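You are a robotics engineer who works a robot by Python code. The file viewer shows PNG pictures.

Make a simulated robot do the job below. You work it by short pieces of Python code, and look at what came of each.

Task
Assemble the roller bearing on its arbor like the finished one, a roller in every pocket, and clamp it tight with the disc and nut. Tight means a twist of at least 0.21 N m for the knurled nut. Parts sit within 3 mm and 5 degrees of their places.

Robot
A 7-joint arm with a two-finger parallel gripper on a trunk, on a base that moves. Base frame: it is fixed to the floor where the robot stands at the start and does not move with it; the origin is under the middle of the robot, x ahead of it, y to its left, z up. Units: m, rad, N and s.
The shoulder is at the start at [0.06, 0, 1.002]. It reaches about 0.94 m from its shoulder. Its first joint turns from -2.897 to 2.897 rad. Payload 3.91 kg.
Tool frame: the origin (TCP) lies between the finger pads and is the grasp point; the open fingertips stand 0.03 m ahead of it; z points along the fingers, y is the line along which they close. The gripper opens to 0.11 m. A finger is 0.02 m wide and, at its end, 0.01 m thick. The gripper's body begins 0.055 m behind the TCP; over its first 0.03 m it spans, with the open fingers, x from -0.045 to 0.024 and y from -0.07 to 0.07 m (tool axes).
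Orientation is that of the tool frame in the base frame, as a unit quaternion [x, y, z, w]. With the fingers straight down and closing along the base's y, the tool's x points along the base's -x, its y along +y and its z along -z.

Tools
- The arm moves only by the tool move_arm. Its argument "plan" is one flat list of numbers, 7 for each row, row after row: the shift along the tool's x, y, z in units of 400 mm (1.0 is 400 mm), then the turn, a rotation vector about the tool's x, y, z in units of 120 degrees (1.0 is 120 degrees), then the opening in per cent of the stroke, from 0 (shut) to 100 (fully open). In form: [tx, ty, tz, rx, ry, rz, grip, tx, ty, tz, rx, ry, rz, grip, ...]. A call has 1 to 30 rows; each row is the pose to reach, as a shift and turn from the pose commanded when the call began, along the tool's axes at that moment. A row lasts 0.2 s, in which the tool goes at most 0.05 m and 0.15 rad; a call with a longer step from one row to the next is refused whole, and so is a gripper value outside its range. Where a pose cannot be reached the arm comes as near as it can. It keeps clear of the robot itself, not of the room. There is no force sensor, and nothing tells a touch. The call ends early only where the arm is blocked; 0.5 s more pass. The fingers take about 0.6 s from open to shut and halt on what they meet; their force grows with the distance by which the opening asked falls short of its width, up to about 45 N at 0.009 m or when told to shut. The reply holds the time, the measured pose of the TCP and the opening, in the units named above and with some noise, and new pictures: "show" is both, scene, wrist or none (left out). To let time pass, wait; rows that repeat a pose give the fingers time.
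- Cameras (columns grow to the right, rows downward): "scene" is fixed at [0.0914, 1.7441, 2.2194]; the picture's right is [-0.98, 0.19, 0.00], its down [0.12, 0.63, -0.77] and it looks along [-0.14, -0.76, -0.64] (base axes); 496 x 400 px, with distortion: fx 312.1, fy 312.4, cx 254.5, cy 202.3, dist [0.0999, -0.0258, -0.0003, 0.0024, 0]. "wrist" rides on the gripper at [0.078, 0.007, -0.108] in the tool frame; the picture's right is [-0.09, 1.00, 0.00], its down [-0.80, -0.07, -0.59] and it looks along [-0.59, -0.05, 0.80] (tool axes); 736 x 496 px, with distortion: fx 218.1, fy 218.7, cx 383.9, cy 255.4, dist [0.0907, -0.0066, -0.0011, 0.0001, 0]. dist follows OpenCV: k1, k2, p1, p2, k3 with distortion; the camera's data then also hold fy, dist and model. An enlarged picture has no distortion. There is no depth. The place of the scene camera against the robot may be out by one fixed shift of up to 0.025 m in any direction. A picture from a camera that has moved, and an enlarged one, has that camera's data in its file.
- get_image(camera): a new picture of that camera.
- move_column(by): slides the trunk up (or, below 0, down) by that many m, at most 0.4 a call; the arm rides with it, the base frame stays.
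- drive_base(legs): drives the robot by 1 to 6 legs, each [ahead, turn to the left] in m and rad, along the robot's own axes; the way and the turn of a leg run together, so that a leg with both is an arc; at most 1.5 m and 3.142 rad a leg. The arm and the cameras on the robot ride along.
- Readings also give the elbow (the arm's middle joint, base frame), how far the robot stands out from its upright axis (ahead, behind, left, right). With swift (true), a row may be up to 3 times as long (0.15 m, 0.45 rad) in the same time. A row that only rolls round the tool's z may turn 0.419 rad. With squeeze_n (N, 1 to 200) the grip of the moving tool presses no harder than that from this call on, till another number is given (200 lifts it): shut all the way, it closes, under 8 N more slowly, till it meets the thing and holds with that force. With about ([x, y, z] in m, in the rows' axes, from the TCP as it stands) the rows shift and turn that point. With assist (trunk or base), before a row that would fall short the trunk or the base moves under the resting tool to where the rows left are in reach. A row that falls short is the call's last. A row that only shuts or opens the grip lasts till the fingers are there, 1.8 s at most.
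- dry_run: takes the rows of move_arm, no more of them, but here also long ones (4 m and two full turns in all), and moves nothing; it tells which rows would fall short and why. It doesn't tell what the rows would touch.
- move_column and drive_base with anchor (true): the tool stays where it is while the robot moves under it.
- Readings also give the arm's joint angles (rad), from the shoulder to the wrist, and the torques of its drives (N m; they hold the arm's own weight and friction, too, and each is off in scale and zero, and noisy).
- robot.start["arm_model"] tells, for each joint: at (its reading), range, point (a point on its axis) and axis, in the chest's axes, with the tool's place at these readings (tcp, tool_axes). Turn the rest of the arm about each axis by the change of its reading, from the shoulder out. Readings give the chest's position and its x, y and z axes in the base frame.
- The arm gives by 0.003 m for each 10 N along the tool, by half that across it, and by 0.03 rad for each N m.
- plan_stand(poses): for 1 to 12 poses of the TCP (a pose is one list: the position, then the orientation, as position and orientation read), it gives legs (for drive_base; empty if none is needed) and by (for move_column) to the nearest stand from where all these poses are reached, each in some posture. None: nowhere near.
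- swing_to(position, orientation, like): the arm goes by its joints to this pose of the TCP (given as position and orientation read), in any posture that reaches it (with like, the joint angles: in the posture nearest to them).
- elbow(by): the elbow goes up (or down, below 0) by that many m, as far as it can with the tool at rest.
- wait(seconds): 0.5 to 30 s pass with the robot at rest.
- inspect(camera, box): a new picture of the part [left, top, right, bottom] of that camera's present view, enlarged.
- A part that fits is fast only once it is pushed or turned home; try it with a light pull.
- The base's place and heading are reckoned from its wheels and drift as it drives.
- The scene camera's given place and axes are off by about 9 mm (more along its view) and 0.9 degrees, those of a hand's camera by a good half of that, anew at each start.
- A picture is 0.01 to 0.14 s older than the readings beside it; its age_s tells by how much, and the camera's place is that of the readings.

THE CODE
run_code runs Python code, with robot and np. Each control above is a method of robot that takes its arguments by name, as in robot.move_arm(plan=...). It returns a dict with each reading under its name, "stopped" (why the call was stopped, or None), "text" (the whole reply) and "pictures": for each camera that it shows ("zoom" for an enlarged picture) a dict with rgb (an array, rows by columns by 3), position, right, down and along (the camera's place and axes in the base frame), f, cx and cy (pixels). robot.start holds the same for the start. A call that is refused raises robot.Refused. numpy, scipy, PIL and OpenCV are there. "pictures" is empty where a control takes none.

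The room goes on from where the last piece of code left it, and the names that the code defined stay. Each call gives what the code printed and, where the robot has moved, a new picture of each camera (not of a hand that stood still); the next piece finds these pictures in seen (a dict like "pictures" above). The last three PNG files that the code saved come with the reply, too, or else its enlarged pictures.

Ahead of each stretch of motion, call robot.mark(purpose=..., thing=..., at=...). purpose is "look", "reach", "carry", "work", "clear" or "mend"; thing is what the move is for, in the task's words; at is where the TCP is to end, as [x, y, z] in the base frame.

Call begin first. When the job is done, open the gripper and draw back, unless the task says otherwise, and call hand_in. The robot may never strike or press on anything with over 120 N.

Request:
begin()

```text
The code runs in /workdir/runs/start0.
time_s: 0.0
position: [0.2675, -0.229, 1.095]
orientation: [-0.001, 1.0, 0.0, -0.001]
width: 0.1099
joint angles: [0.079, -0.243, -0.632, 2.101, -0.15, 1.241, -0.648]
joint torques: [-0.62, -3.03, 3.11, -6.22, -0.18, 0.02, 0.02]
elbow: [-0.002, -0.0148, 1.3777]
trunk travel left (down, up): [-0.447, 0.163]
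robot x, y, heading: [0.0027, -0.0013, 0.0]
stands out: [0.322, 0.25, 0.258, 0.299]
chest position: [0.0001, 0.0016, 1.0016]
chest axes: [[1.0, 0.0, 0.0], [0.0, 1.0, 0.0], [0.0, 0.0, 1.0]]
at 0 s; pictures: scene, wrist
```

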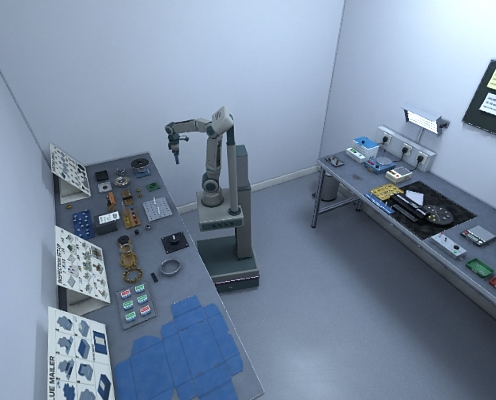

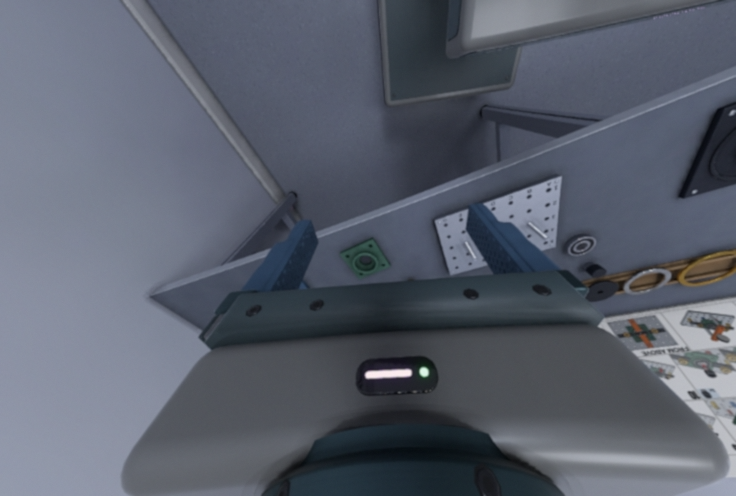

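```python
import json
print({k:v for k,v in robot.start.items() if k not in('pictures',)})
for k,p in robot.start['pictures'].items():
    print(k,{a:(b if a!='rgb' else b.shape) for a,b in p.items()})
r=robot.inspect(camera='scene',box=[60,145,200,255])
r=robot.inspect(camera='scene',box=[90,215,210,310])
```

```text
{'stopped': None, 'text': 'time_s: 0.0\nposition: [0.2675, -0.229, 1.095]\norientation: [-0.001, 1.0, 0.0, -0.001]\nwidth: 0.1099\njoint angles: [0.079, -0.243, -0.632, 2.101, -0.15, 1.241, -0.648]\njoint torques: [-0.62, -3.03, 3.11, -6.22, -0.18, 0.02, 0.02]\nelbow: [-0.002, -0.0148, 1.3777]\ntrunk travel left (down, up): [-0.447, 0.163]\nrobot x, y, heading: [0.0027, -0.0013, 0.0]\nstands out: [0.322, 0.25, 0.258, 0.299]\nchest position: [0.0001, 0.0016, 1.0016]\nchest axes: [[1.0, 0.0, 0.0], [0.0, 1.0, 0.0], [0.0, 0.0, 1.0]]', 'time_s': 0.0, 'position': [0.2675, -0.229, 1.095], 'orientation': [-0.001, 1.0, 0.0, -0.001], 'width': 0.1099, 'joint angles': [0.079, -0.243, -0.632, 2.101, -0.15, 1.241, -0.648], 'joint torques': [-0.62, -3.03, 3.11, -6.22, -0.18, 0.02, 0.02], 'elbow': [-0.002, -0.0148, 1.3777], 'trunk travel left (down, up)': [-0.447, 0.163], 'robot x, y, heading': [0.0027, -0.0013, 0.0], 'stands out': [0.322, 0.25, 0.258, 0.299], 'chest position': [0.0001, 0.0016, 1.0016], 'chest axes': [[1.0, 0.0, 0.0], [0.0, 1.0, 0.0], [0.0, 0.0, 1.0]], 'arm_model': {'at': [0.07854, -0.2419, -0.63111, 2.10138, -0.14992, 1.24023, -0.64682], 'range': [[-2.86234, 2.86234], [-1.46608, 2.05949], [-2.56563, 2.56563], [0.03491, 2.56563], [-2.86234, 2.86234], [-2.00713, 2.00713], [-3.00197, 3.00197]], 'point': [[0.06, 0.0, -0.1599], [0.06, 0.0, 0.0001], [0.0328, 0.0021, 0.1107], [-0.0029, -0.0174, 0.3763], [0.0879, -0.0931, 0.3753], [0.2676, -0.2287, 0.2981], [0.2676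, -0.2287, 0.2281]], 'axis': [[0.0, 0.0, -1.0], [0.0785, 0.9969, 0.0], [-0.2388, 0.0188, 0.9709], [0.6345, 0.7599, 0.1413], [0.7549, -0.5699, -0.3245], [0.6025, 0.7981, 0.0], [0.0, 0.0, -1.0]], 'slides': [False, False, False, False, False, False, False], 'tcp': [0.2675, -0.2287, 0.0931], 'tool_axes': [[-1.0, -0.0001, 0.0], [-0.0001, 1.0, 0.0], [0.0, 0.0, -1.0]]}}
scene {'position': array([0.0914, 1.7441, 2.2194]), 'right': array([-0.9824,  0.1868,  0.    ]), 'down': array([ 0.1193,  0.6272, -0.7697]), 'along': array([-0.1438, -0.7561, -0.6384]), 'f': 312.1, 'cx': 254.5, 'cy': 202.3, 'fy': 312.4, 'dist': array([ 0.0999, -0.0258, -0.0003,  0.0024,  0.    ]), 'model': 'radial', 'age_s': 0.111, 'rgb': (400, 496, 3)}
wrist {'position': array([ 0.1915, -0.2222,  1.2032]), 'right': array([8.830e-02, 9.961e-01, 1.000e-04]), 'down': array([ 0.802 , -0.0712,  0.5931]), 'along': array([ 0.5908, -0.0524, -0.8051]), 'f': 218.1, 'cx': 383.9, 'cy': 255.4, 'fy': 218.7, 'dist': array([ 0.0907, -0.0066, -0.0011,  0.0001,  0.    ]), 'model': 'radial', 'age_s': 0.093, 'rgb': (496, 736, 3)}
at 0 s; pictures: 002_zoom.png, 003_zoom.png
```

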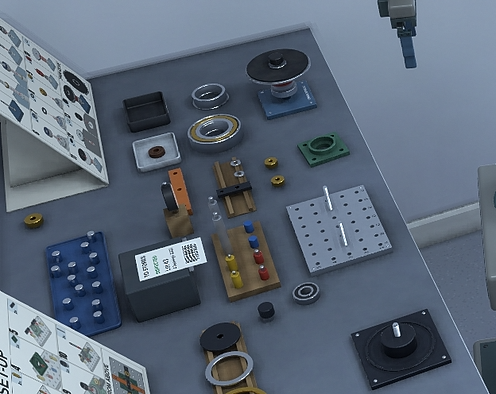

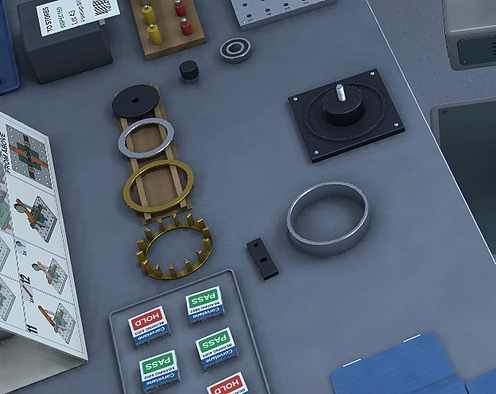

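```python
r=robot.inspect(camera='scene',box=[100,152,170,208])
r=robot.inspect(camera='scene',box=[62,188,132,244])
r=robot.inspect(camera='scene',box=[110,222,195,290])
```

```text
at 0 s; pictures: 004_zoom.png, 005_zoom.png, 006_zoom.png
```

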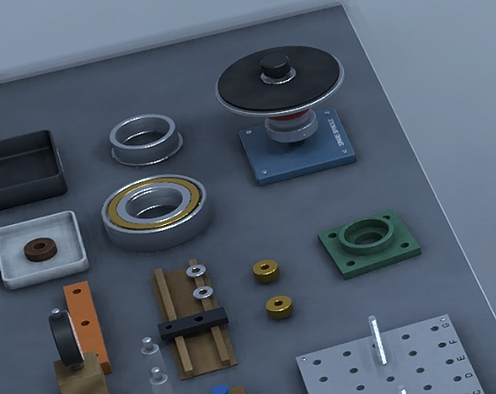

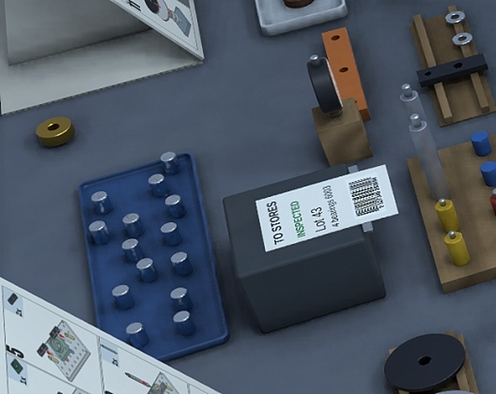

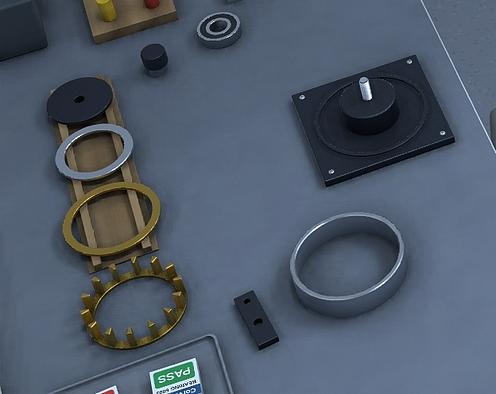

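```python
r=robot.inspect(camera='scene',box=[35,138,115,205])
r=robot.inspect(camera='scene',box=[40,220,130,310])
r=robot.inspect(camera='scene',box=[106,162,142,191])
```

```text
at 0 s; pictures: 007_zoom.png, 008_zoom.png, 009_zoom.png
```

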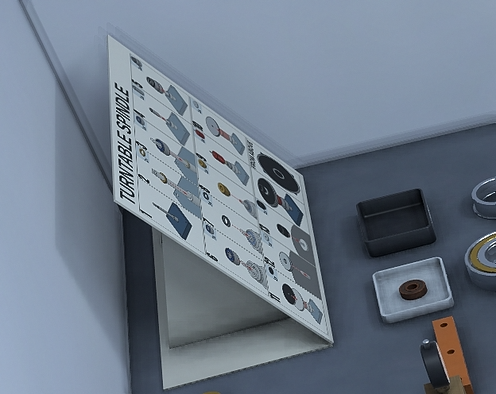

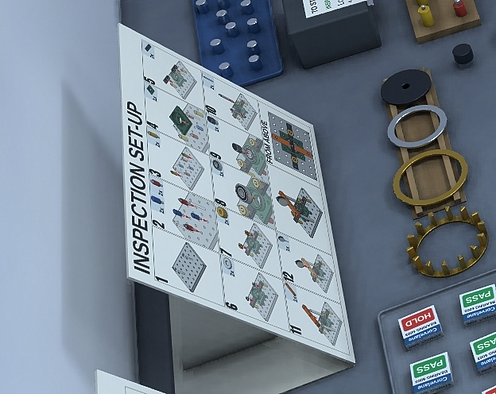

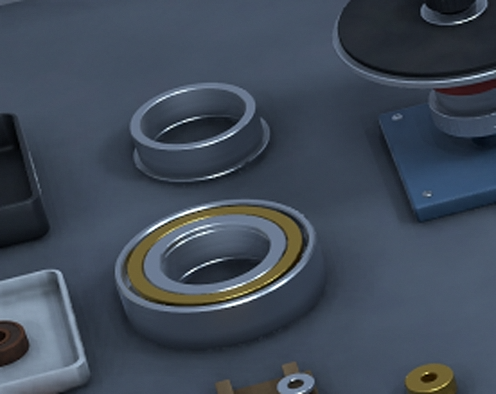

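```python
import cv2, numpy as np
from PIL import Image
from scipy.spatial.transform import Rotation as Rot
np.set_printoptions(precision=4,suppress=True,linewidth=150)
def K(p): return np.array([[p['f'],0,p['cx']],[0,p.get('fy',p['f']),p['cy']],[0,0,1.]])
def D(p):
    d=p.get('dist',None)
    return np.zeros(5) if d is None else np.array(d,float)
def Rc(p): return np.array([p['right'],p['down'],p['along']]).T
def ray(p,uv):
    n=cv2.undistortPointsIter(np.array(uv,float).reshape(-1,1,2),K(p),D(p),None,None,(3,100,1e-10)).reshape(-1,2)
    d=np.c_[n,np.ones(len(n))]@Rc(p).T
    d/=np.linalg.norm(d,axis=1)[:,None]
    return d if np.ndim(uv)>1 else d[0]
def onz(p,uv,z):
    d=ray(p,uv); o=np.array(p['position'])
    if d.ndim==1: return o+d*(z-o[2])/d[2]
    return o+d*((z-o[2])/d[:,2])[:,None]
def proj(p,X):
    X=np.array(X,float); c=(X.reshape(-1,3)-p['position'])@Rc(p)
    uv=cv2.projectPoints(c,np.zeros(3),np.zeros(3),K(p),D(p))[0].reshape(-1,2)
    return uv if X.ndim>1 else uv[0]
def tri(obs):
    A=np.zeros((3,3));b=np.zeros(3)
    for p,uv in obs:
        d=ray(p,uv);M=np.eye(3)-np.outer(d,d);A+=M;b+=M@p['position']
    X=np.linalg.solve(A,b)
    return X,[np.round(proj(p,X)-uv,1) for p,uv in obs]
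S0=robot.start['pictures']['scene'];W0=robot.start['pictures']['wrist']
za=robot.inspect(camera='scene',box=[130,175,190,223])['pictures']['zoom']
zb=robot.inspect(camera='wrist',box=[420,150,640,300])['pictures']['zoom']
zc=robot.inspect(camera='wrist',box=[560,90,736,330])['pictures']['zoom']
print({a:(b if a!='rgb' else b.shape) for a,b in za.items()})
print({a:(b if a!='rgb' else b.shape) for a,b in zb.items()})
```

```text
{'position': array([0.0914, 1.7441, 2.2194]), 'right': array([-0.9824,  0.1868,  0.    ]), 'down': array([ 0.1193,  0.6272, -0.7697]), 'along': array([-0.1438, -0.7561, -0.6384]), 'f': 2572.3, 'cx': 1019.9, 'cy': 224.0, 'age_s': 0.111, 'rgb': (394, 496, 3)}
{'position': array([ 0.1915, -0.2222,  1.2032]), 'right': array([0.0883, 0.9961, 0.0001]), 'down': array([ 0.802 , -0.0712,  0.5931]), 'along': array([ 0.5908, -0.0524, -0.8051]), 'f': 741.2, 'cx': -88.7, 'cy': 348.8, 'age_s': 0.093, 'rgb': (499, 736, 3)}
at 0 s; pictures: 010_zoom.png, 011_zoom.png, 012_zoom.png
```

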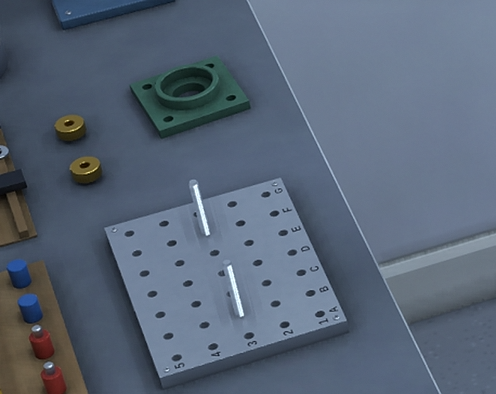

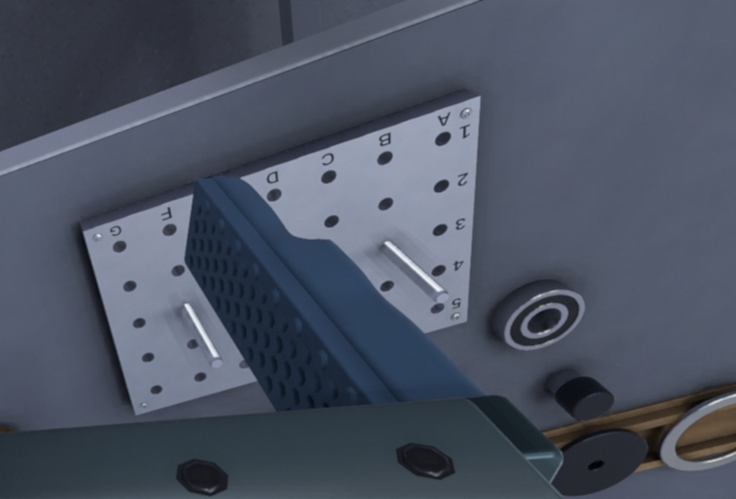

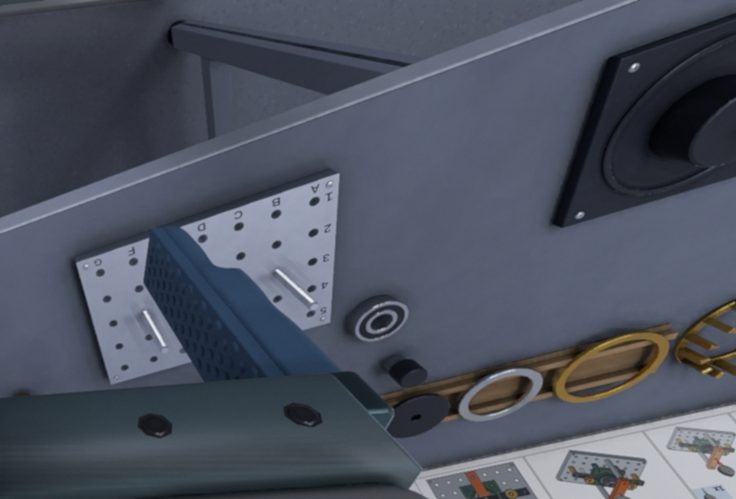

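```python
for n,a,b in [('A1',(320,314),(443,138)),('G1',(267,195),(119,246)),('G5',(129,233),(156,389)),('A5',(177,357),(437,308)),('scrA',(336,318),(465,113)),('scrG',(275,185),(97,237))]:
    print(n,tri([(za,a),(zb,b)]))
```

```text
A1 (array([0.3671, 0.0631, 0.7957]), [array([-3. , -0.6]), array([ 1.1, -4.6])])
G1 (array([ 0.4189, -0.1124,  0.7929]), [array([-5.6, -2.1]), array([ 1.3, -8.2])])
G5 (array([ 0.5336, -0.0784,  0.7964]), [array([-5.8, -3.3]), array([ 1.5, -7.7])])
A5 (array([0.4817, 0.0957, 0.7976]), [array([-4.8, -1.8]), array([ 1.4, -6.1])])
scrA (array([0.3538, 0.0706, 0.7955]), [array([-2.8, -0.5]), array([ 1.1, -4.4])])
scrG (array([ 0.4123, -0.1263,  0.7921]), [array([-5.2, -1.9]), array([ 1.1, -7.7])])
at 0 s; pictures: none, as the robot has not moved
```

```python
zs=[]
for (x0,y0) in [(60,150),(120,150),(60,195),(120,195),(90,240),(150,240),(150,195),(90,285),(150,285),(30,240),(30,195)]:
    zs.append(robot.inspect(camera='scene',box=[x0,y0,x0+72,y0+57])['pictures']['zoom'])
def ortho(ps,z,xr,yr,res):
    # picture: up = +x, left = +y
    xs=np.arange(xr[1],xr[0],-res); ys=np.arange(yr[1],yr[0],-res)
    G=np.stack(np.meshgrid(xs,ys,indexing='ij'),-1).reshape(-1,2)
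    G=np.c_[G,np.full(len(G),z)]
    out=np.zeros((len(xs),len(ys),3),np.uint8)
    for p in ps:
        c=(G-p['position'])@Rc(p)
        n=c[:,:2]/c[:,2:]; d=D(p); r2=(n**2).sum(1); rad=1+d[0]*r2+d[1]*r2**2+d[4]*r2**3
        u=n[:,0]*rad+2*d[2]*n[:,0]*n[:,1]+d[3]*(r2+2*n[:,0]**2); v=n[:,1]*rad+d[2]*(r2+2*n[:,1]**2)+2*d[3]*n[:,0]*n[:,1]
        k=K(p); u=(u*k[0,0]+k[0,2]).reshape(out.shape[:2]).astype(np.float32); v=(v*k[1,1]+k[1,2]).reshape(out.shape[:2]).astype(np.float32)
        h,w=p['rgb'].shape[:2]
        m=(u>1)&(u<w-2)&(v>1)&(v<h-2)&(c[:,2]>0).reshape(u.shape)&(r2.reshape(u.shape)<6)
        im=cv2.remap(np.ascontiguousarray(p['rgb']),u,v,cv2.INTER_CUBIC)
        out[m]=im[m]
    return out
def grid(im,xr,yr,res,step=0.1):
    im=im.copy()
    for x in np.arange(np.ceil(xr[0]/step)*step,xr[1],step):
        r=int(round((xr[1]-x)/res)); cv2.line(im,(0,r),(12,r),(255,255,0),1); cv2.putText(im,'%.2f'%x,(14,r+4),0,0.4,(255,255,0),1)
        for y in np.arange(np.ceil(yr[0]/step)*step,yr[1],step):
            c=int(round((yr[1]-y)/res)); cv2.drawMarker(im,(c,r),(255,255,0),cv2.MARKER_CROSS,5,1)
    for y in np.arange(np.ceil(yr[0]/step)*step,yr[1],step):
        c=int(round((yr[1]-y)/res)); cv2.putText(im,'%.2f'%y,(c-14,12),0,0.4,(255,255,0),1)
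    return im
xr=(0.1,1.1);yr=(-0.65,0.85)
o=ortho(zs,0.78,xr,yr,0.001)
Image.fromarray(grid(o,xr,yr,0.001)).save('map.png')
```

```text
at 0 s; pictures: map.png
```

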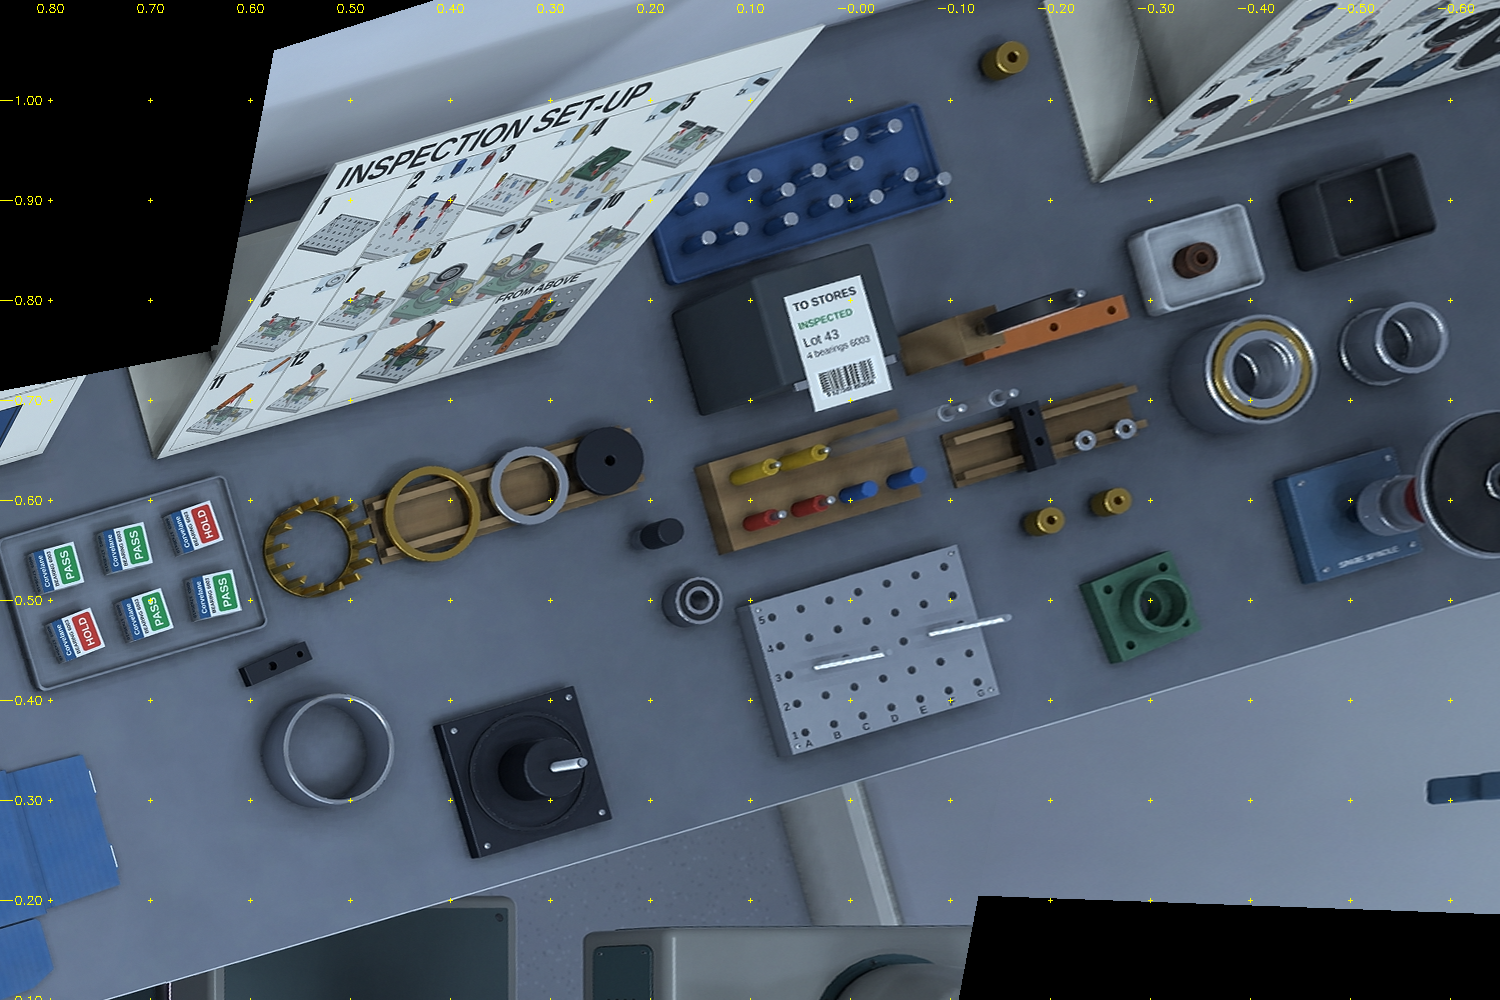

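```python
zr=robot.inspect(camera='scene',box=[150,90,290,300])['pictures']['zoom']
zr2=robot.inspect(camera='scene',box=[180,180,270,300])['pictures']['zoom']
zr3=robot.inspect(camera='wrist',box=[220,0,736,260])['pictures']['zoom']
```

```text
at 0 s; pictures: 024_zoom.png, 025_zoom.png, 026_zoom.png
```

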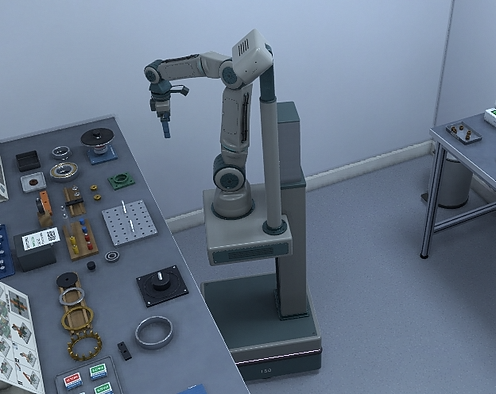

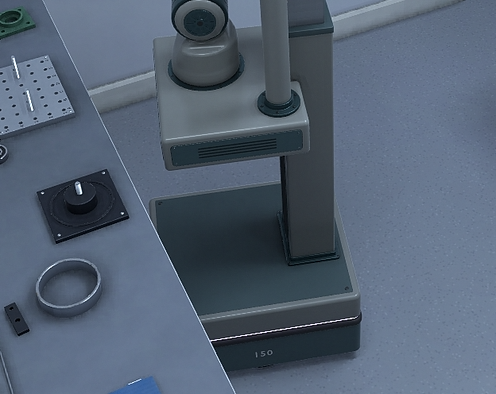

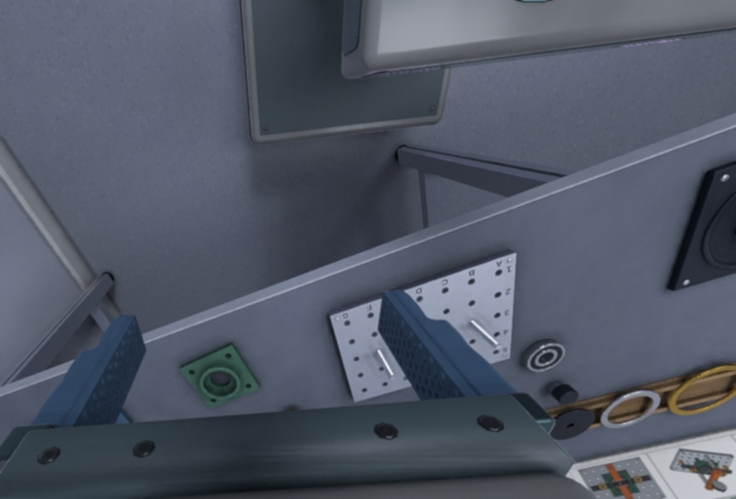

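```python
print('leg1 foot',onz(zr3,(402,153),0.0),'leg0 foot',onz(zr3,(107,277),0.0))
for z in (0.25,0.3,0.35): print('base front corners',z,onz(zr3,(251,141),z),onz(zr3,(440,122),z), 'scene rear-left',onz(zr2,(359,293),z),onz(zr2,(337,181),z),onz(zr2,(150,201),z))
for z in (0.78,0.8,0.82,0.84): print('shelf',z,onz(zr2,(162,140),z),onz(zr2,(154,38),z),onz(zr2,(308,122),z),'wrist',onz(zr3,(362,76),z))
print(tri([(zr2,(154,38)),(zr3,(362,74))]))
print('edge',onz(zr3,(736,116),0.78),onz(zr3,(300,280),0.78),onz(zr3,(0,387),0.78))
def qdown(yaw,pitch=0):
    # yaw: rotation about base z of the start orientation (camera on the robot's side); pitch>0 tilts the fingers outward
    R=Rot.from_euler('z',yaw)*Rot.from_euler('y',-pitch)*Rot.from_quat([0,1,0,0])
    return R.as_quat()
print(Rot.from_quat(qdown(0,0.3)).as_matrix())
P=lambda x,y,z,yaw=0,p=0:[x,y,z]+list(qdown(yaw,p))
for name,ps in [('far roller+arbor',[P(0.97,-0.04,0.80),P(0.33,0.33,0.82)]),('inner ring',[P(0.755,-0.53,0.80)]),('near roller',[P(0.86,0.15,0.80),P(0.33,0.33,0.82)]),('far roller 30deg',[P(0.97,-0.04,0.80,0,0.52),P(0.33,0.33,0.82)])]:
    try: print(name,robot.plan_stand(poses=ps)['text'])
    except Exception as e: print(name,e)
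```

```text
leg1 foot [0.3204 0.2166 0.    ] leg0 foot [ 0.612  -0.7731  0.    ]
base front corners 0.25 [ 0.2393 -0.2232  0.25  ] [0.2412 0.1999 0.25  ] scene rear-left [-0.2319  0.2194  0.25  ] [-0.2476 -0.1545  0.25  ] [ 0.2424 -0.1741  0.25  ]
base front corners 0.3 [ 0.2368 -0.2231  0.3   ] [0.2386 0.1777 0.3   ] scene rear-left [-0.2237  0.2581  0.3   ] [-0.239  -0.1063  0.3   ] [ 0.2386 -0.1254  0.3   ]
base front corners 0.35 [ 0.2343 -0.2231  0.35  ] [0.236  0.1556 0.35  ] scene rear-left [-0.2155  0.2968  0.35  ] [-0.2304 -0.0581  0.35  ] [ 0.2348 -0.0767  0.35  ]
shelf 0.78 [0.1705 0.1768 0.78  ] [ 0.1705 -0.1664  0.78  ] [-0.1282  0.1786  0.78  ] wrist [ 0.1715 -0.1154  0.78  ]
shelf 0.8 [0.1694 0.1985 0.8   ] [ 0.1694 -0.1399  0.8   ] [-0.1252  0.2004  0.8   ] wrist [ 0.1724 -0.1204  0.8   ]
shelf 0.82 [0.1683 0.2203 0.82  ] [ 0.1683 -0.1133  0.82  ] [-0.1221  0.2221  0.82  ] wrist [ 0.1734 -0.1255  0.82  ]
shelf 0.84 [0.1672 0.2421 0.84  ] [ 0.1672 -0.0868  0.84  ] [-0.1191  0.2439  0.84  ] wrist [ 0.1743 -0.1305  0.84  ]
(array([ 0.1702, -0.1237,  0.8121]), [array([-0.6,  0.1]), array([ 0.1, -2.3])])
edge [0.2344 0.2537 0.78  ] [ 0.3649 -0.1734  0.78  ] [ 0.4985 -0.642   0.78  ]
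[[-0.9553  0.      0.2955]
 [ 0.      1.      0.    ]
 [-0.2955  0.     -0.9553]]
far roller+arbor legs: [[0.0, -0.38], [0.4039, 0.0], [0.0, 0.642]]
by: -0.2
inner ring legs: [[0.0, -0.785], [0.3182, 0.0], [0.0, 0.785]]
by: 0.1
near roller legs: [[0.0, -0.244], [0.3092, 0.0], [0.0, 0.244]]
by: -0.2
far roller 30deg legs: [[0.0, -0.321], [0.2372, 0.0], [0.0, 0.321]]
by: 0.1
at 0 s; pictures: scene, wrist
```

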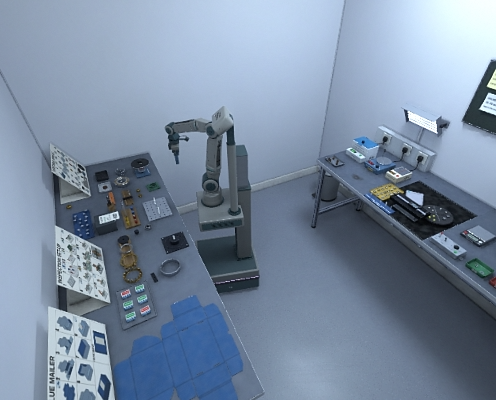

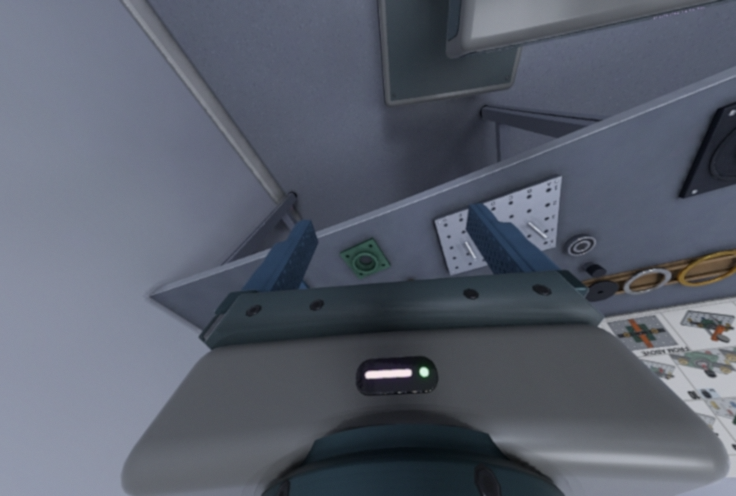

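```python
def ony(p,uv,y):
    d=ray(p,uv); o=np.array(p['position']); return o+d*(y-o[1])/d[1]
print('shelf bottom',ony(zr2,(166,170),0.2116),ony(zr2,(308,151),0.2116))
print('pin tops',tri([(za,(228,263)),(zb,(441,296))]),tri([(za,(193,183)),(zb,(217,363))]))
th=np.radians(16.4); nb=np.array([np.cos(th),np.sin(th)]); tb=np.array([-np.sin(th),np.cos(th)])
def bench(p): p=np.array(p)[:2]; return np.round([p@nb-0.298,p@tb],3)
for n,p in dict(leg1=(0.32,0.217),leg0=(0.612,-0.773),arbor=(0.33,0.34),inner=(0.755,-0.53),cage=(0.55,0.54),roll=(0.963,-0.021),pin1=(0.432,0.04),pin2=(0.467,-0.08)).items(): print(n,bench(p))
c=(0.298-0.09)*nb-0.165*tb; print(c,np.arctan2(c[1],c[0]),np.hypot(*c))
# leg top check
print('leg line',[onz(zr3,uv,z) for uv,z in [((530,187),0.6),((530,187),0.7),((530,187),0.75)]])
AM=robot.start['arm_model']
def fk(q):
    R=np.eye(3);t=np.zeros(3);pts=[]
    for i in range(7):
        a=np.array(AM['axis'][i]);a/=np.linalg.norm(a);p=np.array(AM['point'][i])
        Ri=Rot.from_rotvec(a*(q[i]-AM['at'][i])).as_matrix()
        pts.append(R@p+t)
        t=R@(p-Ri@p)+t;R=R@Ri
    return R@np.array(AM['tcp'])+t,R@np.array(AM['tool_axes']).T,np.array(pts)
print(fk(AM['at'])[2])
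```

```text
shelf bottom [0.17   0.2116 0.7287] [-0.1217  0.2116  0.7295]
pin tops (array([0.4327, 0.0514, 0.8535]), [array([-5.1, -1.9]), array([ 1.8, -7.7])]) (array([ 0.4681, -0.0645,  0.8528]), [array([-6.2, -3.2]), array([ 1.8, -9.5])])
leg1 [0.07  0.118]
leg0 [ 0.071 -0.914]
arbor [0.115 0.233]
inner [ 0.277 -0.722]
cage [0.382 0.363]
roll [ 0.62  -0.292]
pin1 [ 0.128 -0.084]
pin2 [ 0.127 -0.209]
[ 0.2461 -0.0996] -0.3843893211090148 0.2654976459405996
leg line [array([0.3193, 0.2033, 0.6   ]), array([0.2981, 0.1328, 0.7   ]), array([0.2875, 0.0975, 0.75  ])]
[[ 0.06    0.     -0.1599]
 [ 0.06    0.      0.0001]
 [ 0.0328  0.0021  0.1107]
 [-0.0029 -0.0174  0.3763]
 [ 0.0879 -0.0931  0.3753]
 [ 0.2676 -0.2287  0.2981]
 [ 0.2676 -0.2287  0.2281]]
at 0 s; pictures: none, as the robot has not moved
```

```python
robot.mark(purpose='reach',thing='inner ring',at=[0.755,-0.53,0.81])
r=robot.move_column(by=0.15); print(r['text'])
r=robot.drive_base(legs=[[0,-0.384],[0.263,0],[0,0.67]]); print(r['text'])
last=r
```

```text
time_s: 2.4
position: [0.2671, -0.2289, 1.2434]
orientation: [-0.001, 1.0, 0.0, -0.001]
width: 0.1099
joint angles: [0.08, -0.243, -0.63, 2.103, -0.15, 1.239, -0.646]
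joint torques: [-0.74, -3.85, 3.23, -6.47, -0.22, 0.11, 0.04]
elbow: [-0.0038, -0.0167, 1.5262]
trunk travel left (down, up): [-0.597, 0.013]
robot x, y, heading: [0.0027, -0.0013, 0.0]
stands out: [0.322, 0.25, 0.258, 0.298]
chest position: [0.0002, 0.0003, 1.1506]
chest axes: [[1.0, 0.0, 0.0], [0.0, 1.0, -0.0001], [0.0, 0.0001, 1.0]]
time_s: 7.3
position: [0.5731, -0.2376, 1.2433]
orientation: [-0.147, 0.989, 0.001, 0.0]
width: 0.1099
joint angles: [0.08, -0.243, -0.628, 2.101, -0.15, 1.241, -0.646]
joint torques: [-0.49, -2.63, 2.8, -6.39, -0.02, 0.0, -0.01]
elbow: [0.2541, -0.1173, 1.5261]
trunk travel left (down, up): [-0.596, 0.014]
robot x, y, heading: [0.2478, -0.0981, 0.298]
stands out: [0.322, 0.255, 0.258, 0.298]
chest position: [0.2509, -0.0983, 1.1513]
chest axes: [[0.9566, 0.2913, 0.0], [-0.2913, 0.9566, 0.0001], [0.0, -0.0001, 1.0]]
at 7 s; pictures: scene, wrist
```

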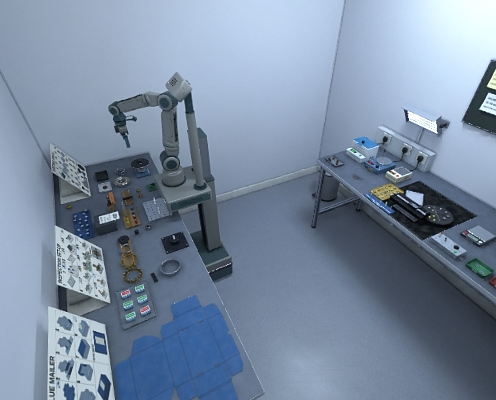

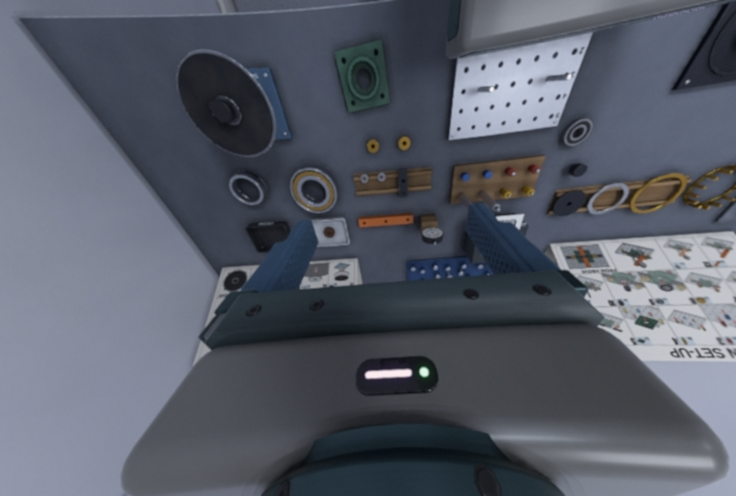

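```python
r=robot.get_image(camera='wrist'); print(r.keys()); print(r['text'])
ps=[robot.get_image(camera='wrist')['pictures']['wrist'] for i in range(8)]
print(np.array([np.r_[p['position'],p['along'],p['right']] for p in ps]))
z1=robot.inspect(camera='wrist',box=[220,150,345,234])['pictures']['zoom']
z2=robot.inspect(camera='wrist',box=[540,140,736,260])['pictures']['zoom']
z3=robot.inspect(camera='wrist',box=[400,200,530,288])['pictures']['zoom']
```

```text
dict_keys(['stopped', 'text', 'taken', 'pictures'])
taken
[[ 0.4975 -0.2543  1.3533  0.5823  0.1228 -0.8036 -0.207   0.9783 -0.0004]
 [ 0.4975 -0.2543  1.3533  0.5823  0.1228 -0.8036 -0.207   0.9783 -0.0004]
 [ 0.4975 -0.2543  1.3533  0.5823  0.1228 -0.8036 -0.207   0.9783 -0.0004]
 [ 0.4975 -0.2543  1.3533  0.5823  0.1228 -0.8036 -0.207   0.9783 -0.0004]
 [ 0.4975 -0.2543  1.3533  0.5823  0.1228 -0.8036 -0.207   0.9783 -0.0004]
 [ 0.4975 -0.2543  1.3533  0.5823  0.1228 -0.8036 -0.207   0.9783 -0.0004]
 [ 0.4975 -0.2543  1.3533  0.5823  0.1228 -0.8036 -0.207   0.9783 -0.0004]
 [ 0.4975 -0.2543  1.3533  0.5823  0.1228 -0.8036 -0.207   0.9783 -0.0004]]
at 7 s; pictures: 044_zoom.png, 045_zoom.png, 046_zoom.png
```

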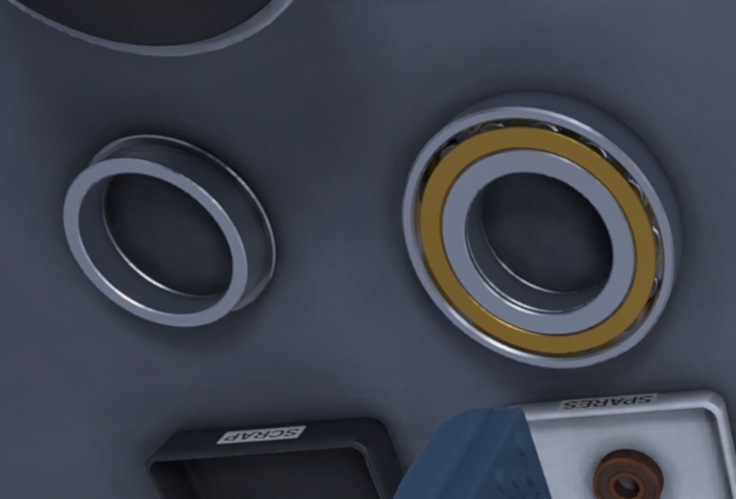

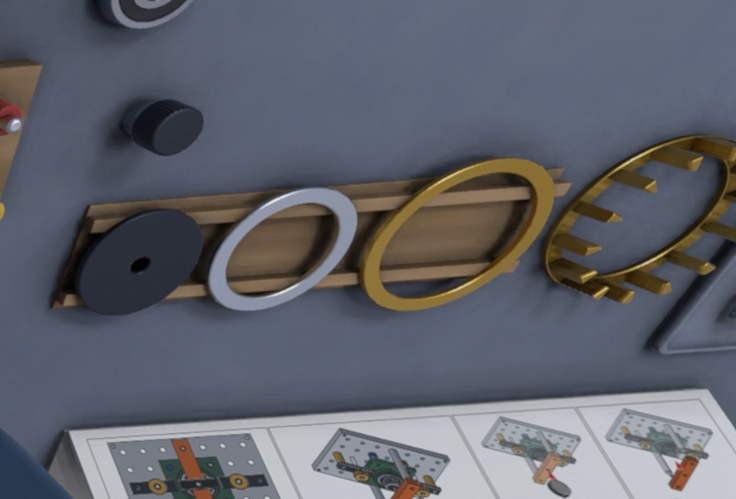

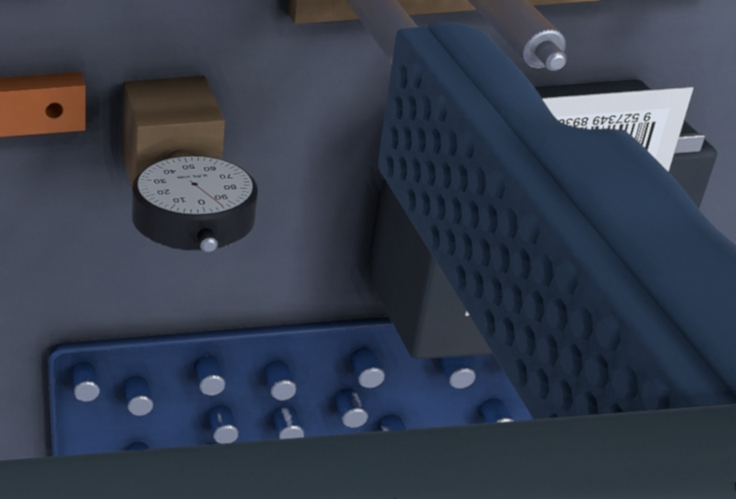

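```python
from scipy.optimize import least_squares
from scipy.ndimage import map_coordinates, gaussian_filter
def circ(pts):
    pts=np.array(pts)[:,:2];A=np.c_[2*pts,np.ones(len(pts))];s=np.linalg.lstsq(A,(pts**2).sum(1),rcond=None)[0]
    return s[:2],np.sqrt(s[2]+s[0]**2+s[1]**2)
print('inner top',circ(onz(z1,[(63,212),(122,158),(249,278),(190,326),(100,289)],0.807)))
print('finished top',circ(onz(z1,[(402,210),(520,106),(676,255),(560,368)],0.81)))
W1=robot.get_image(camera='wrist')['pictures']['wrist']
z4=robot.inspect(camera='wrist',box=[170,40,300,165])['pictures']['zoom']
z5=robot.inspect(camera='wrist',box=[430,20,610,215])['pictures']['zoom']
s1=robot.inspect(camera='scene',box=[85,175,145,225])['pictures']['zoom']
```

```text
inner top (array([ 0.7692, -0.5449]), np.float64(0.037000488187786625))
finished top (array([ 0.7339, -0.3847]), np.float64(0.056768187285298435))
at 7 s; pictures: 048_zoom.png, 049_zoom.png, 050_zoom.png
```

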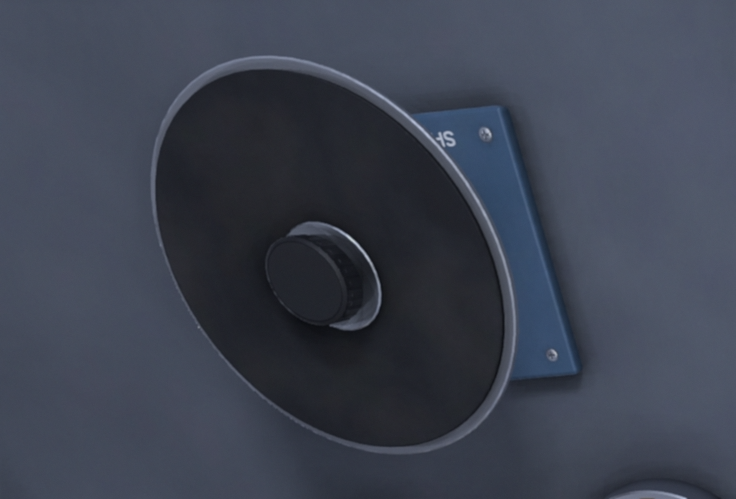

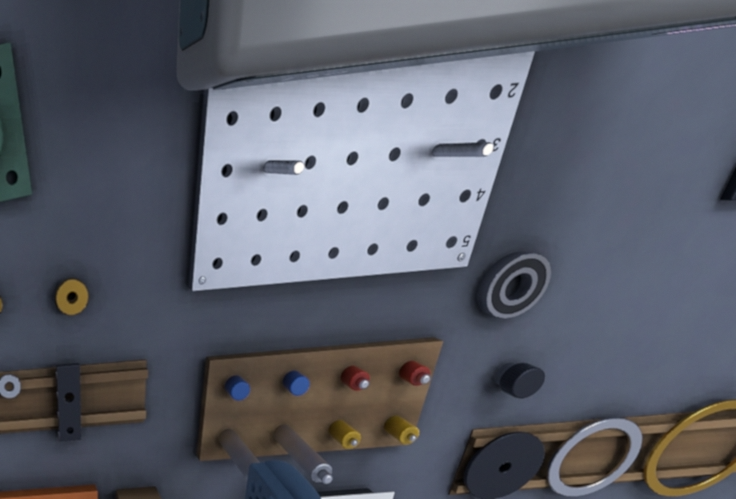

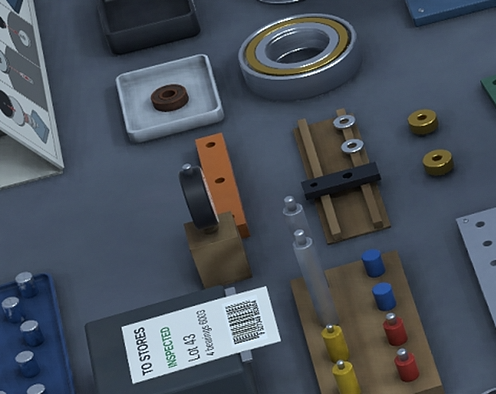

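```python
s2=robot.inspect(camera='scene',box=[100,152,170,208])['pictures']['zoom']
print('pillar',tri([(s1,(299,233)),(z3,(556,62))]))
print('gauge',tri([(s1,(187,167)),(z3,(209,244))]))
print('label corner',tri([(s1,(268,287)),(z3,(543,96))]),tri([(s1,(282,343)),(z3,(693,87))]))
print('spindle knob',tri([(s2,(273,60)),(z4,(306,280))]))
print('plate G5',tri([(za,(129,233)),(z5,(218,263))]),'A5',tri([(za,(177,357)),(z5,(452,242))]))
print('roller',tri([(s1,(25,277)),(z3,(86,391))]))
print('box top back',[onz(s1,(87,325),z) for z in (0.86,0.87,0.88,0.89)],[onz(z3,(418,356),z) for z in (0.86,0.87,0.88,0.89)])

from scipy.interpolate import CubicSpline, PchipInterpolator
from scipy.spatial.transform import Slerp
def Rd(yaw,pitch=0): return Rot.from_quat(qdown(yaw,pitch))
class St: pass
C=St(); C.p=np.array(last['position']); C.R=Rot.from_quat(last['orientation']); C.g=100.; C.last=last
LOG=[]
def rows_of(poses):
    out=[]
    for p,R,g in poses:
        out+=list(C.R.inv().apply(np.array(p)-C.p)/0.4)+list((C.R.inv()*R).as_rotvec()/np.radians(120))+[float(np.clip(g,0,100))]
    return [float(x) for x in out]
def send(poses,show='none',**kw):
    r=robot.move_arm(plan=rows_of(poses),show=show,**kw)
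    if r['stopped']: print('STOPPED',r['stopped'],r['text'])
    C.p,C.R,C.g=np.array(poses[-1][0],float),poses[-1][1],poses[-1][2]; C.last=r
    LOG.append((C.p.copy(),C.R,C.g,{k:v for k,v in r.items() if k!='pictures'}))
    return r
def path(wps,vmax=0.047,wmax=0.14,acc=0.02,vend=0.008,blend=0.04):
    """wps: list of (pos,R,grip). Corners are rounded; eased speed; one pose a row."""
    P=[C.p]+[np.array(w[0],float) for w in wps]; Rs=[C.R]+[w[1] for w in wps]; G=[C.g]+[w[2] for w in wps]
    yaw=[(R*C.R.inv()).as_rotvec() for R in Rs]
    for i in range(1,len(yaw)):   # unwrap
        v=yaw[i];n=np.linalg.norm(v)
        if n>1e-6:
            alt=v*(1-2*np.pi/n)
            if np.linalg.norm(alt-yaw[i-1])<np.linalg.norm(v-yaw[i-1]): yaw[i]=alt
    X=[np.r_[p,y,g] for p,y,g in zip(P,yaw,G)]
    dense=[X[0]]
    for i in range(1,len(X)):
        if i<len(X)-1:
            la=np.linalg.norm(X[i][:3]-X[i-1][:3]);lb=np.linalg.norm(X[i+1][:3]-X[i][:3])
            b=blend if np.isscalar(blend) else blend[i-1]
            fa=min(b/max(la,1e-9),0.5 if i>1 else 0.9);fb=min(b/max(lb,1e-9),0.5 if i<len(X)-2 else 0.9)
            A=X[i]+(X[i-1]-X[i])*fa;B=X[i]+(X[i+1]-X[i])*fb
            s=dense[-1]; dense+=[s+(A-s)*t for t in np.linspace(0,1,60)[1:]]
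            dense+=[(1-t)**2*A+2*t*(1-t)*X[i]+t*t*B for t in np.linspace(0,1,40)[1:]]
        else:
            s=dense[-1]; dense+=[s+(X[i]-s)*t for t in np.linspace(0,1,60)[1:]]
    dense=np.array(dense);d=np.diff(dense,axis=0)
    ds=np.maximum(np.maximum(np.linalg.norm(d[:,:3],axis=1),np.linalg.norm(d[:,3:6],axis=1)*vmax/wmax),1e-9)
    s=np.r_[0,np.cumsum(ds)];L=s[-1]
    n=1
    while True:
        k=np.arange(n);v=np.minimum(np.minimum(vend+acc*k,vend+acc*(n-1-k)),vmax)
        if v.sum()>=L-1e-9: break
        n+=1
    ss=np.cumsum(v)*L/v.sum()
    Y=np.array([np.interp(ss,s,dense[:,j]) for j in range(7)]).T
    Y[-1]=X[-1]
    return [(y[:3],Rot.from_rotvec(y[3:6])*C.R,y[6]) for y in Y]
def go(wps,show='none',squeeze=None,**kw):
    ps=path(wps,**kw); extra={} if squeeze is None else dict(squeeze_n=squeeze)
    while ps:
        r=send(ps[:30],show=show if len(ps)<=30 else 'none',**extra); ps=ps[30:]
        if r['stopped']: break
    return r
def dry(wps,**kw):
    ps=path(wps,**kw); print(len(ps),'rows'); return robot.dry_run(plan=rows_of(ps[:30]))['text']
def rep(r=None):
    r=r or C.last
    e=(Rot.from_quat(r['orientation'])*C.R.inv()).as_rotvec()
    print('t',r['time_s'],'cmd',C.p,'err mm',np.round((np.array(r['position'])-C.p)*1e3,1),'rot err',np.round(e,3),'w',r['width'],'\n q',r['joint angles'],'tq',r['joint torques'],'chest z',r['chest position'][2])
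W=lambda w:w/0.11*100
print(dry([([0.769,-0.545,0.93],Rd(0.0),W(0.11))]))
```

```text
pillar (array([0.6494, 0.0359, 0.8954]), [array([-7.2, -0.8]), array([  4.1, -14.1])])
gauge (array([ 0.7549, -0.0707,  0.8994]), [array([-9.2, -2.7]), array([  4.2, -16.8])])
label corner (array([0.6782, 0.0603, 0.8617]), [array([-5.4, -0.7]), array([ 2.7, -9.7])]) (array([0.6616, 0.1258, 0.8554]), [array([-7.3, -0.7]), array([  4.1, -12.6])])
spindle knob (array([ 0.5936, -0.5222,  0.8801]), [array([-2.9,  0.2]), array([-2. , -8.5])])
plate G5 (array([ 0.5325, -0.0797,  0.7911]), [array([-3. ,  0.4]), array([ 0.6, -3.6])]) A5 (array([0.4807, 0.095 , 0.7943]), [array([-2.6,  0.5]), array([ 1. , -3.1])])
roller (array([ 0.9158, -0.0671,  0.8066]), [array([-11.2,  -4.5]), array([  4.3, -16.1])])
box top back [array([0.8122, 0.0813, 0.86  ]), array([0.8069, 0.0935, 0.87  ]), array([0.8016, 0.1058, 0.88  ]), array([0.7963, 0.118 , 0.89  ])] [array([0.8288, 0.0728, 0.86  ]), array([0.8221, 0.0661, 0.87  ]), array([0.8154, 0.0595, 0.88  ]), array([0.8087, 0.0529, 0.89  ])]
13 rows
every row is in reach
at 7 s; pictures: scene, wrist, 051_zoom.png
```

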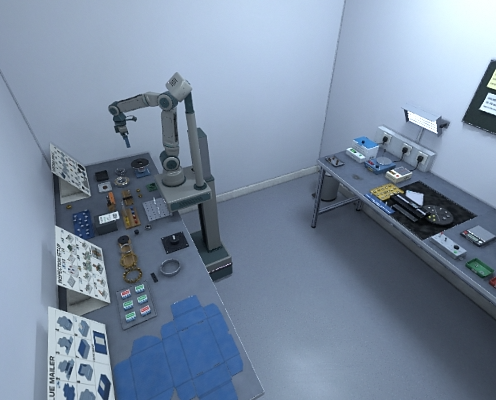

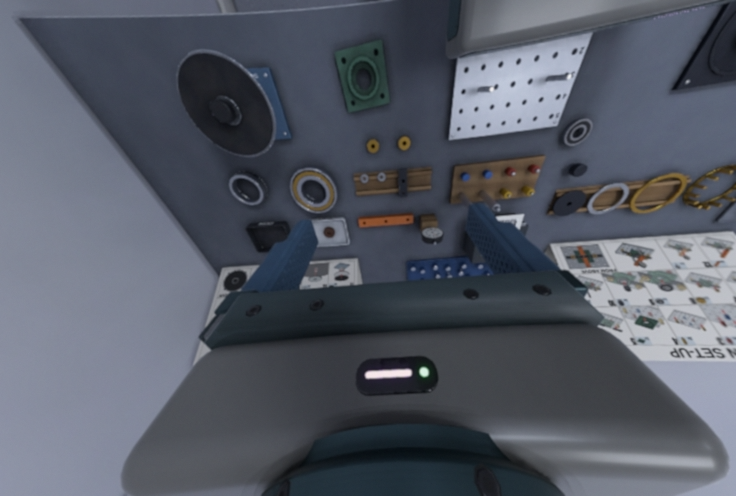

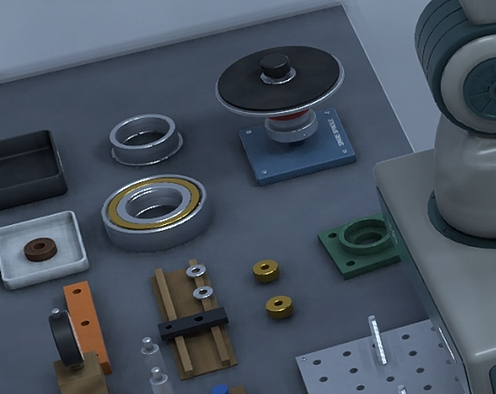

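```python
def look(X,rad,cam='wrist',p=None,minw=None):
    """enlarged picture round the world point X, rad in m"""
    if p is None: p=robot.get_image(camera=cam)['pictures'][cam]
    X=np.array(X,float); a=np.linspace(0,2*np.pi,16)
    uv=proj(p,np.r_[X+rad*np.c_[np.cos(a),np.sin(a),0*a],[X+[0,0,rad*0.3]],[X-[0,0,rad*0.3]]])
    h,w=p['rgb'].shape[:2]; lo=uv.min(0);hi=uv.max(0)
    box=[int(max(0,lo[0])),int(max(0,lo[1])),int(min(w,hi[0]+1)),int(min(h,hi[1]+1))]
    z=robot.inspect(camera=cam,box=box)['pictures']['zoom']; z['cmd']=(C.p.copy(),C.R); z['box']=box
    return z
robot.mark(purpose='reach',thing='inner ring',at=[0.769,-0.545,0.82])
r=go([([0.765,-0.535,0.99],Rd(0.0),100),([0.769,-0.545,0.915],Rd(0.0),100)]); rep()
a1=look([0.769,-0.545,0.795],0.055)
a2=look([0.734,-0.385,0.80],0.068)
```

```text
t 10.5 cmd [ 0.769 -0.545  0.915] err mm [-0.5 -3.4  1.9] rot err [-0.002  0.002 -0.002] w 0.1099 
 q [0.805, 1.154, -0.578, 1.126, 0.621, 1.025, -1.121] tq [-0.78, -31.76, -4.0, -4.71, -0.14, -0.06, -0.02] chest z 1.1517
at 11 s; pictures: scene, wrist, 056_zoom.png, 058_zoom.png
```

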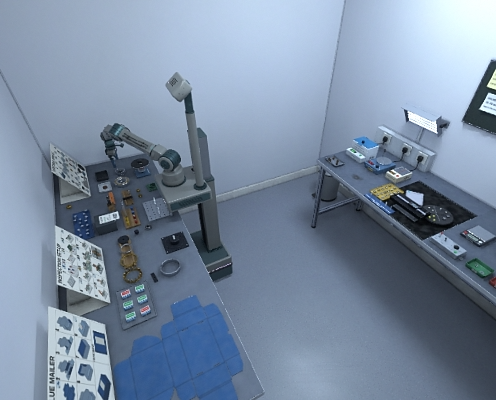

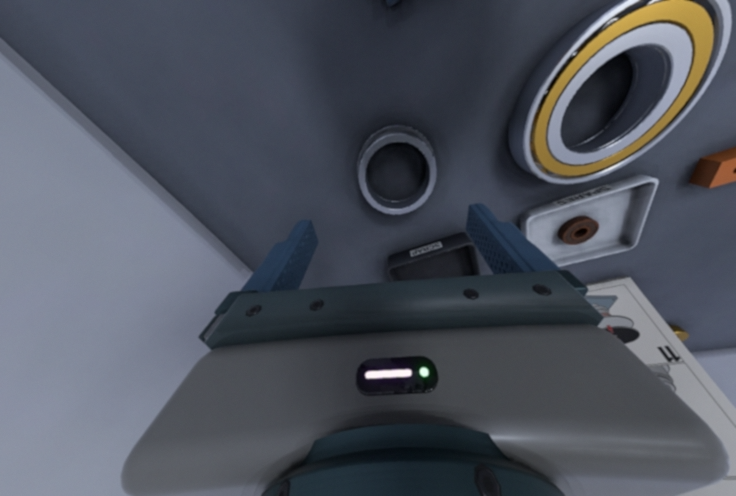

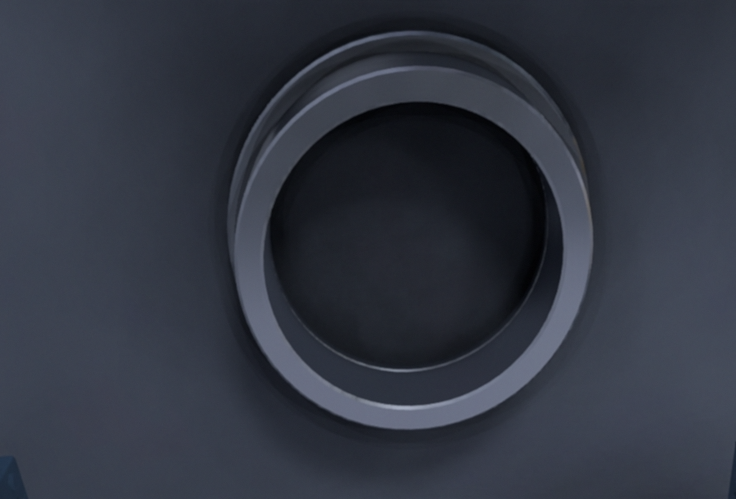

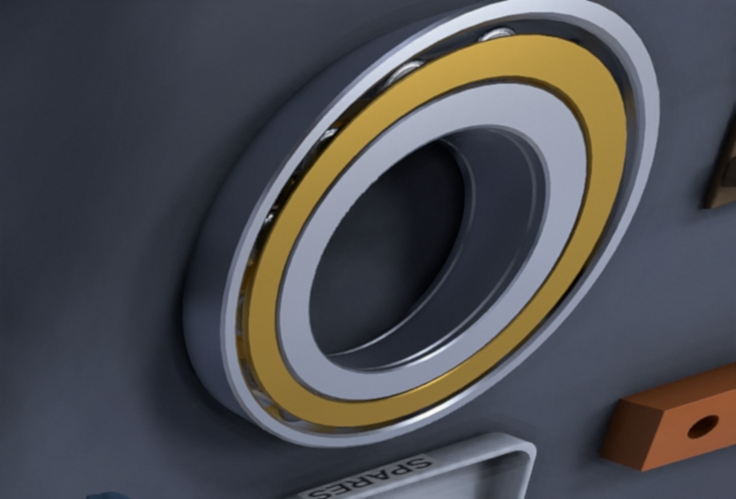

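```python
p0=np.array(last['position']); dR=Rd(0.2955)*Rot.from_quat(last['orientation']).inv()
C.p=p0+dR.apply(C.p-p0); C.R=dR*C.R; rep(); LOG[-1]=(C.p.copy(),C.R,C.g,LOG[-1][3])
a1['cmd']=a2['cmd']=(C.p.copy(),C.R)
for z in (z1,z2,z3,z4,z5): z['cmd']=(p0,Rd(0.2955))
for z in (z1,a1):
    p,R=z['cmd']; print(R.inv().apply(z['position']-p),R.inv().apply(z['right']),R.inv().apply(z['along']))
f1=robot.inspect(camera='wrist',box=[230,210,350,300])['pictures']['zoom']
f2=robot.inspect(camera='wrist',box=[455,195,575,285])['pictures']['zoom']
```

```text
t 10.5 cmd [ 0.7692 -0.5456  0.9157] err mm [-0.7 -2.8  1.2] rot err [-0.     0.002 -0.002] w 0.1099 
 q [0.805, 1.154, -0.578, 1.126, 0.621, 1.025, -1.121] tq [-0.78, -31.76, -4.0, -4.71, -0.14, -0.06, -0.02] chest z 1.1517
[ 0.0772  0.006  -0.11  ] [-0.0869  0.9962  0.0004] [-0.5928 -0.0521  0.8036]
[ 0.0762  0.0041 -0.1102] [-0.0873  0.9962  0.0008] [-0.5929 -0.0525  0.8036]
at 11 s; pictures: 060_zoom.png, 061_zoom.png
```

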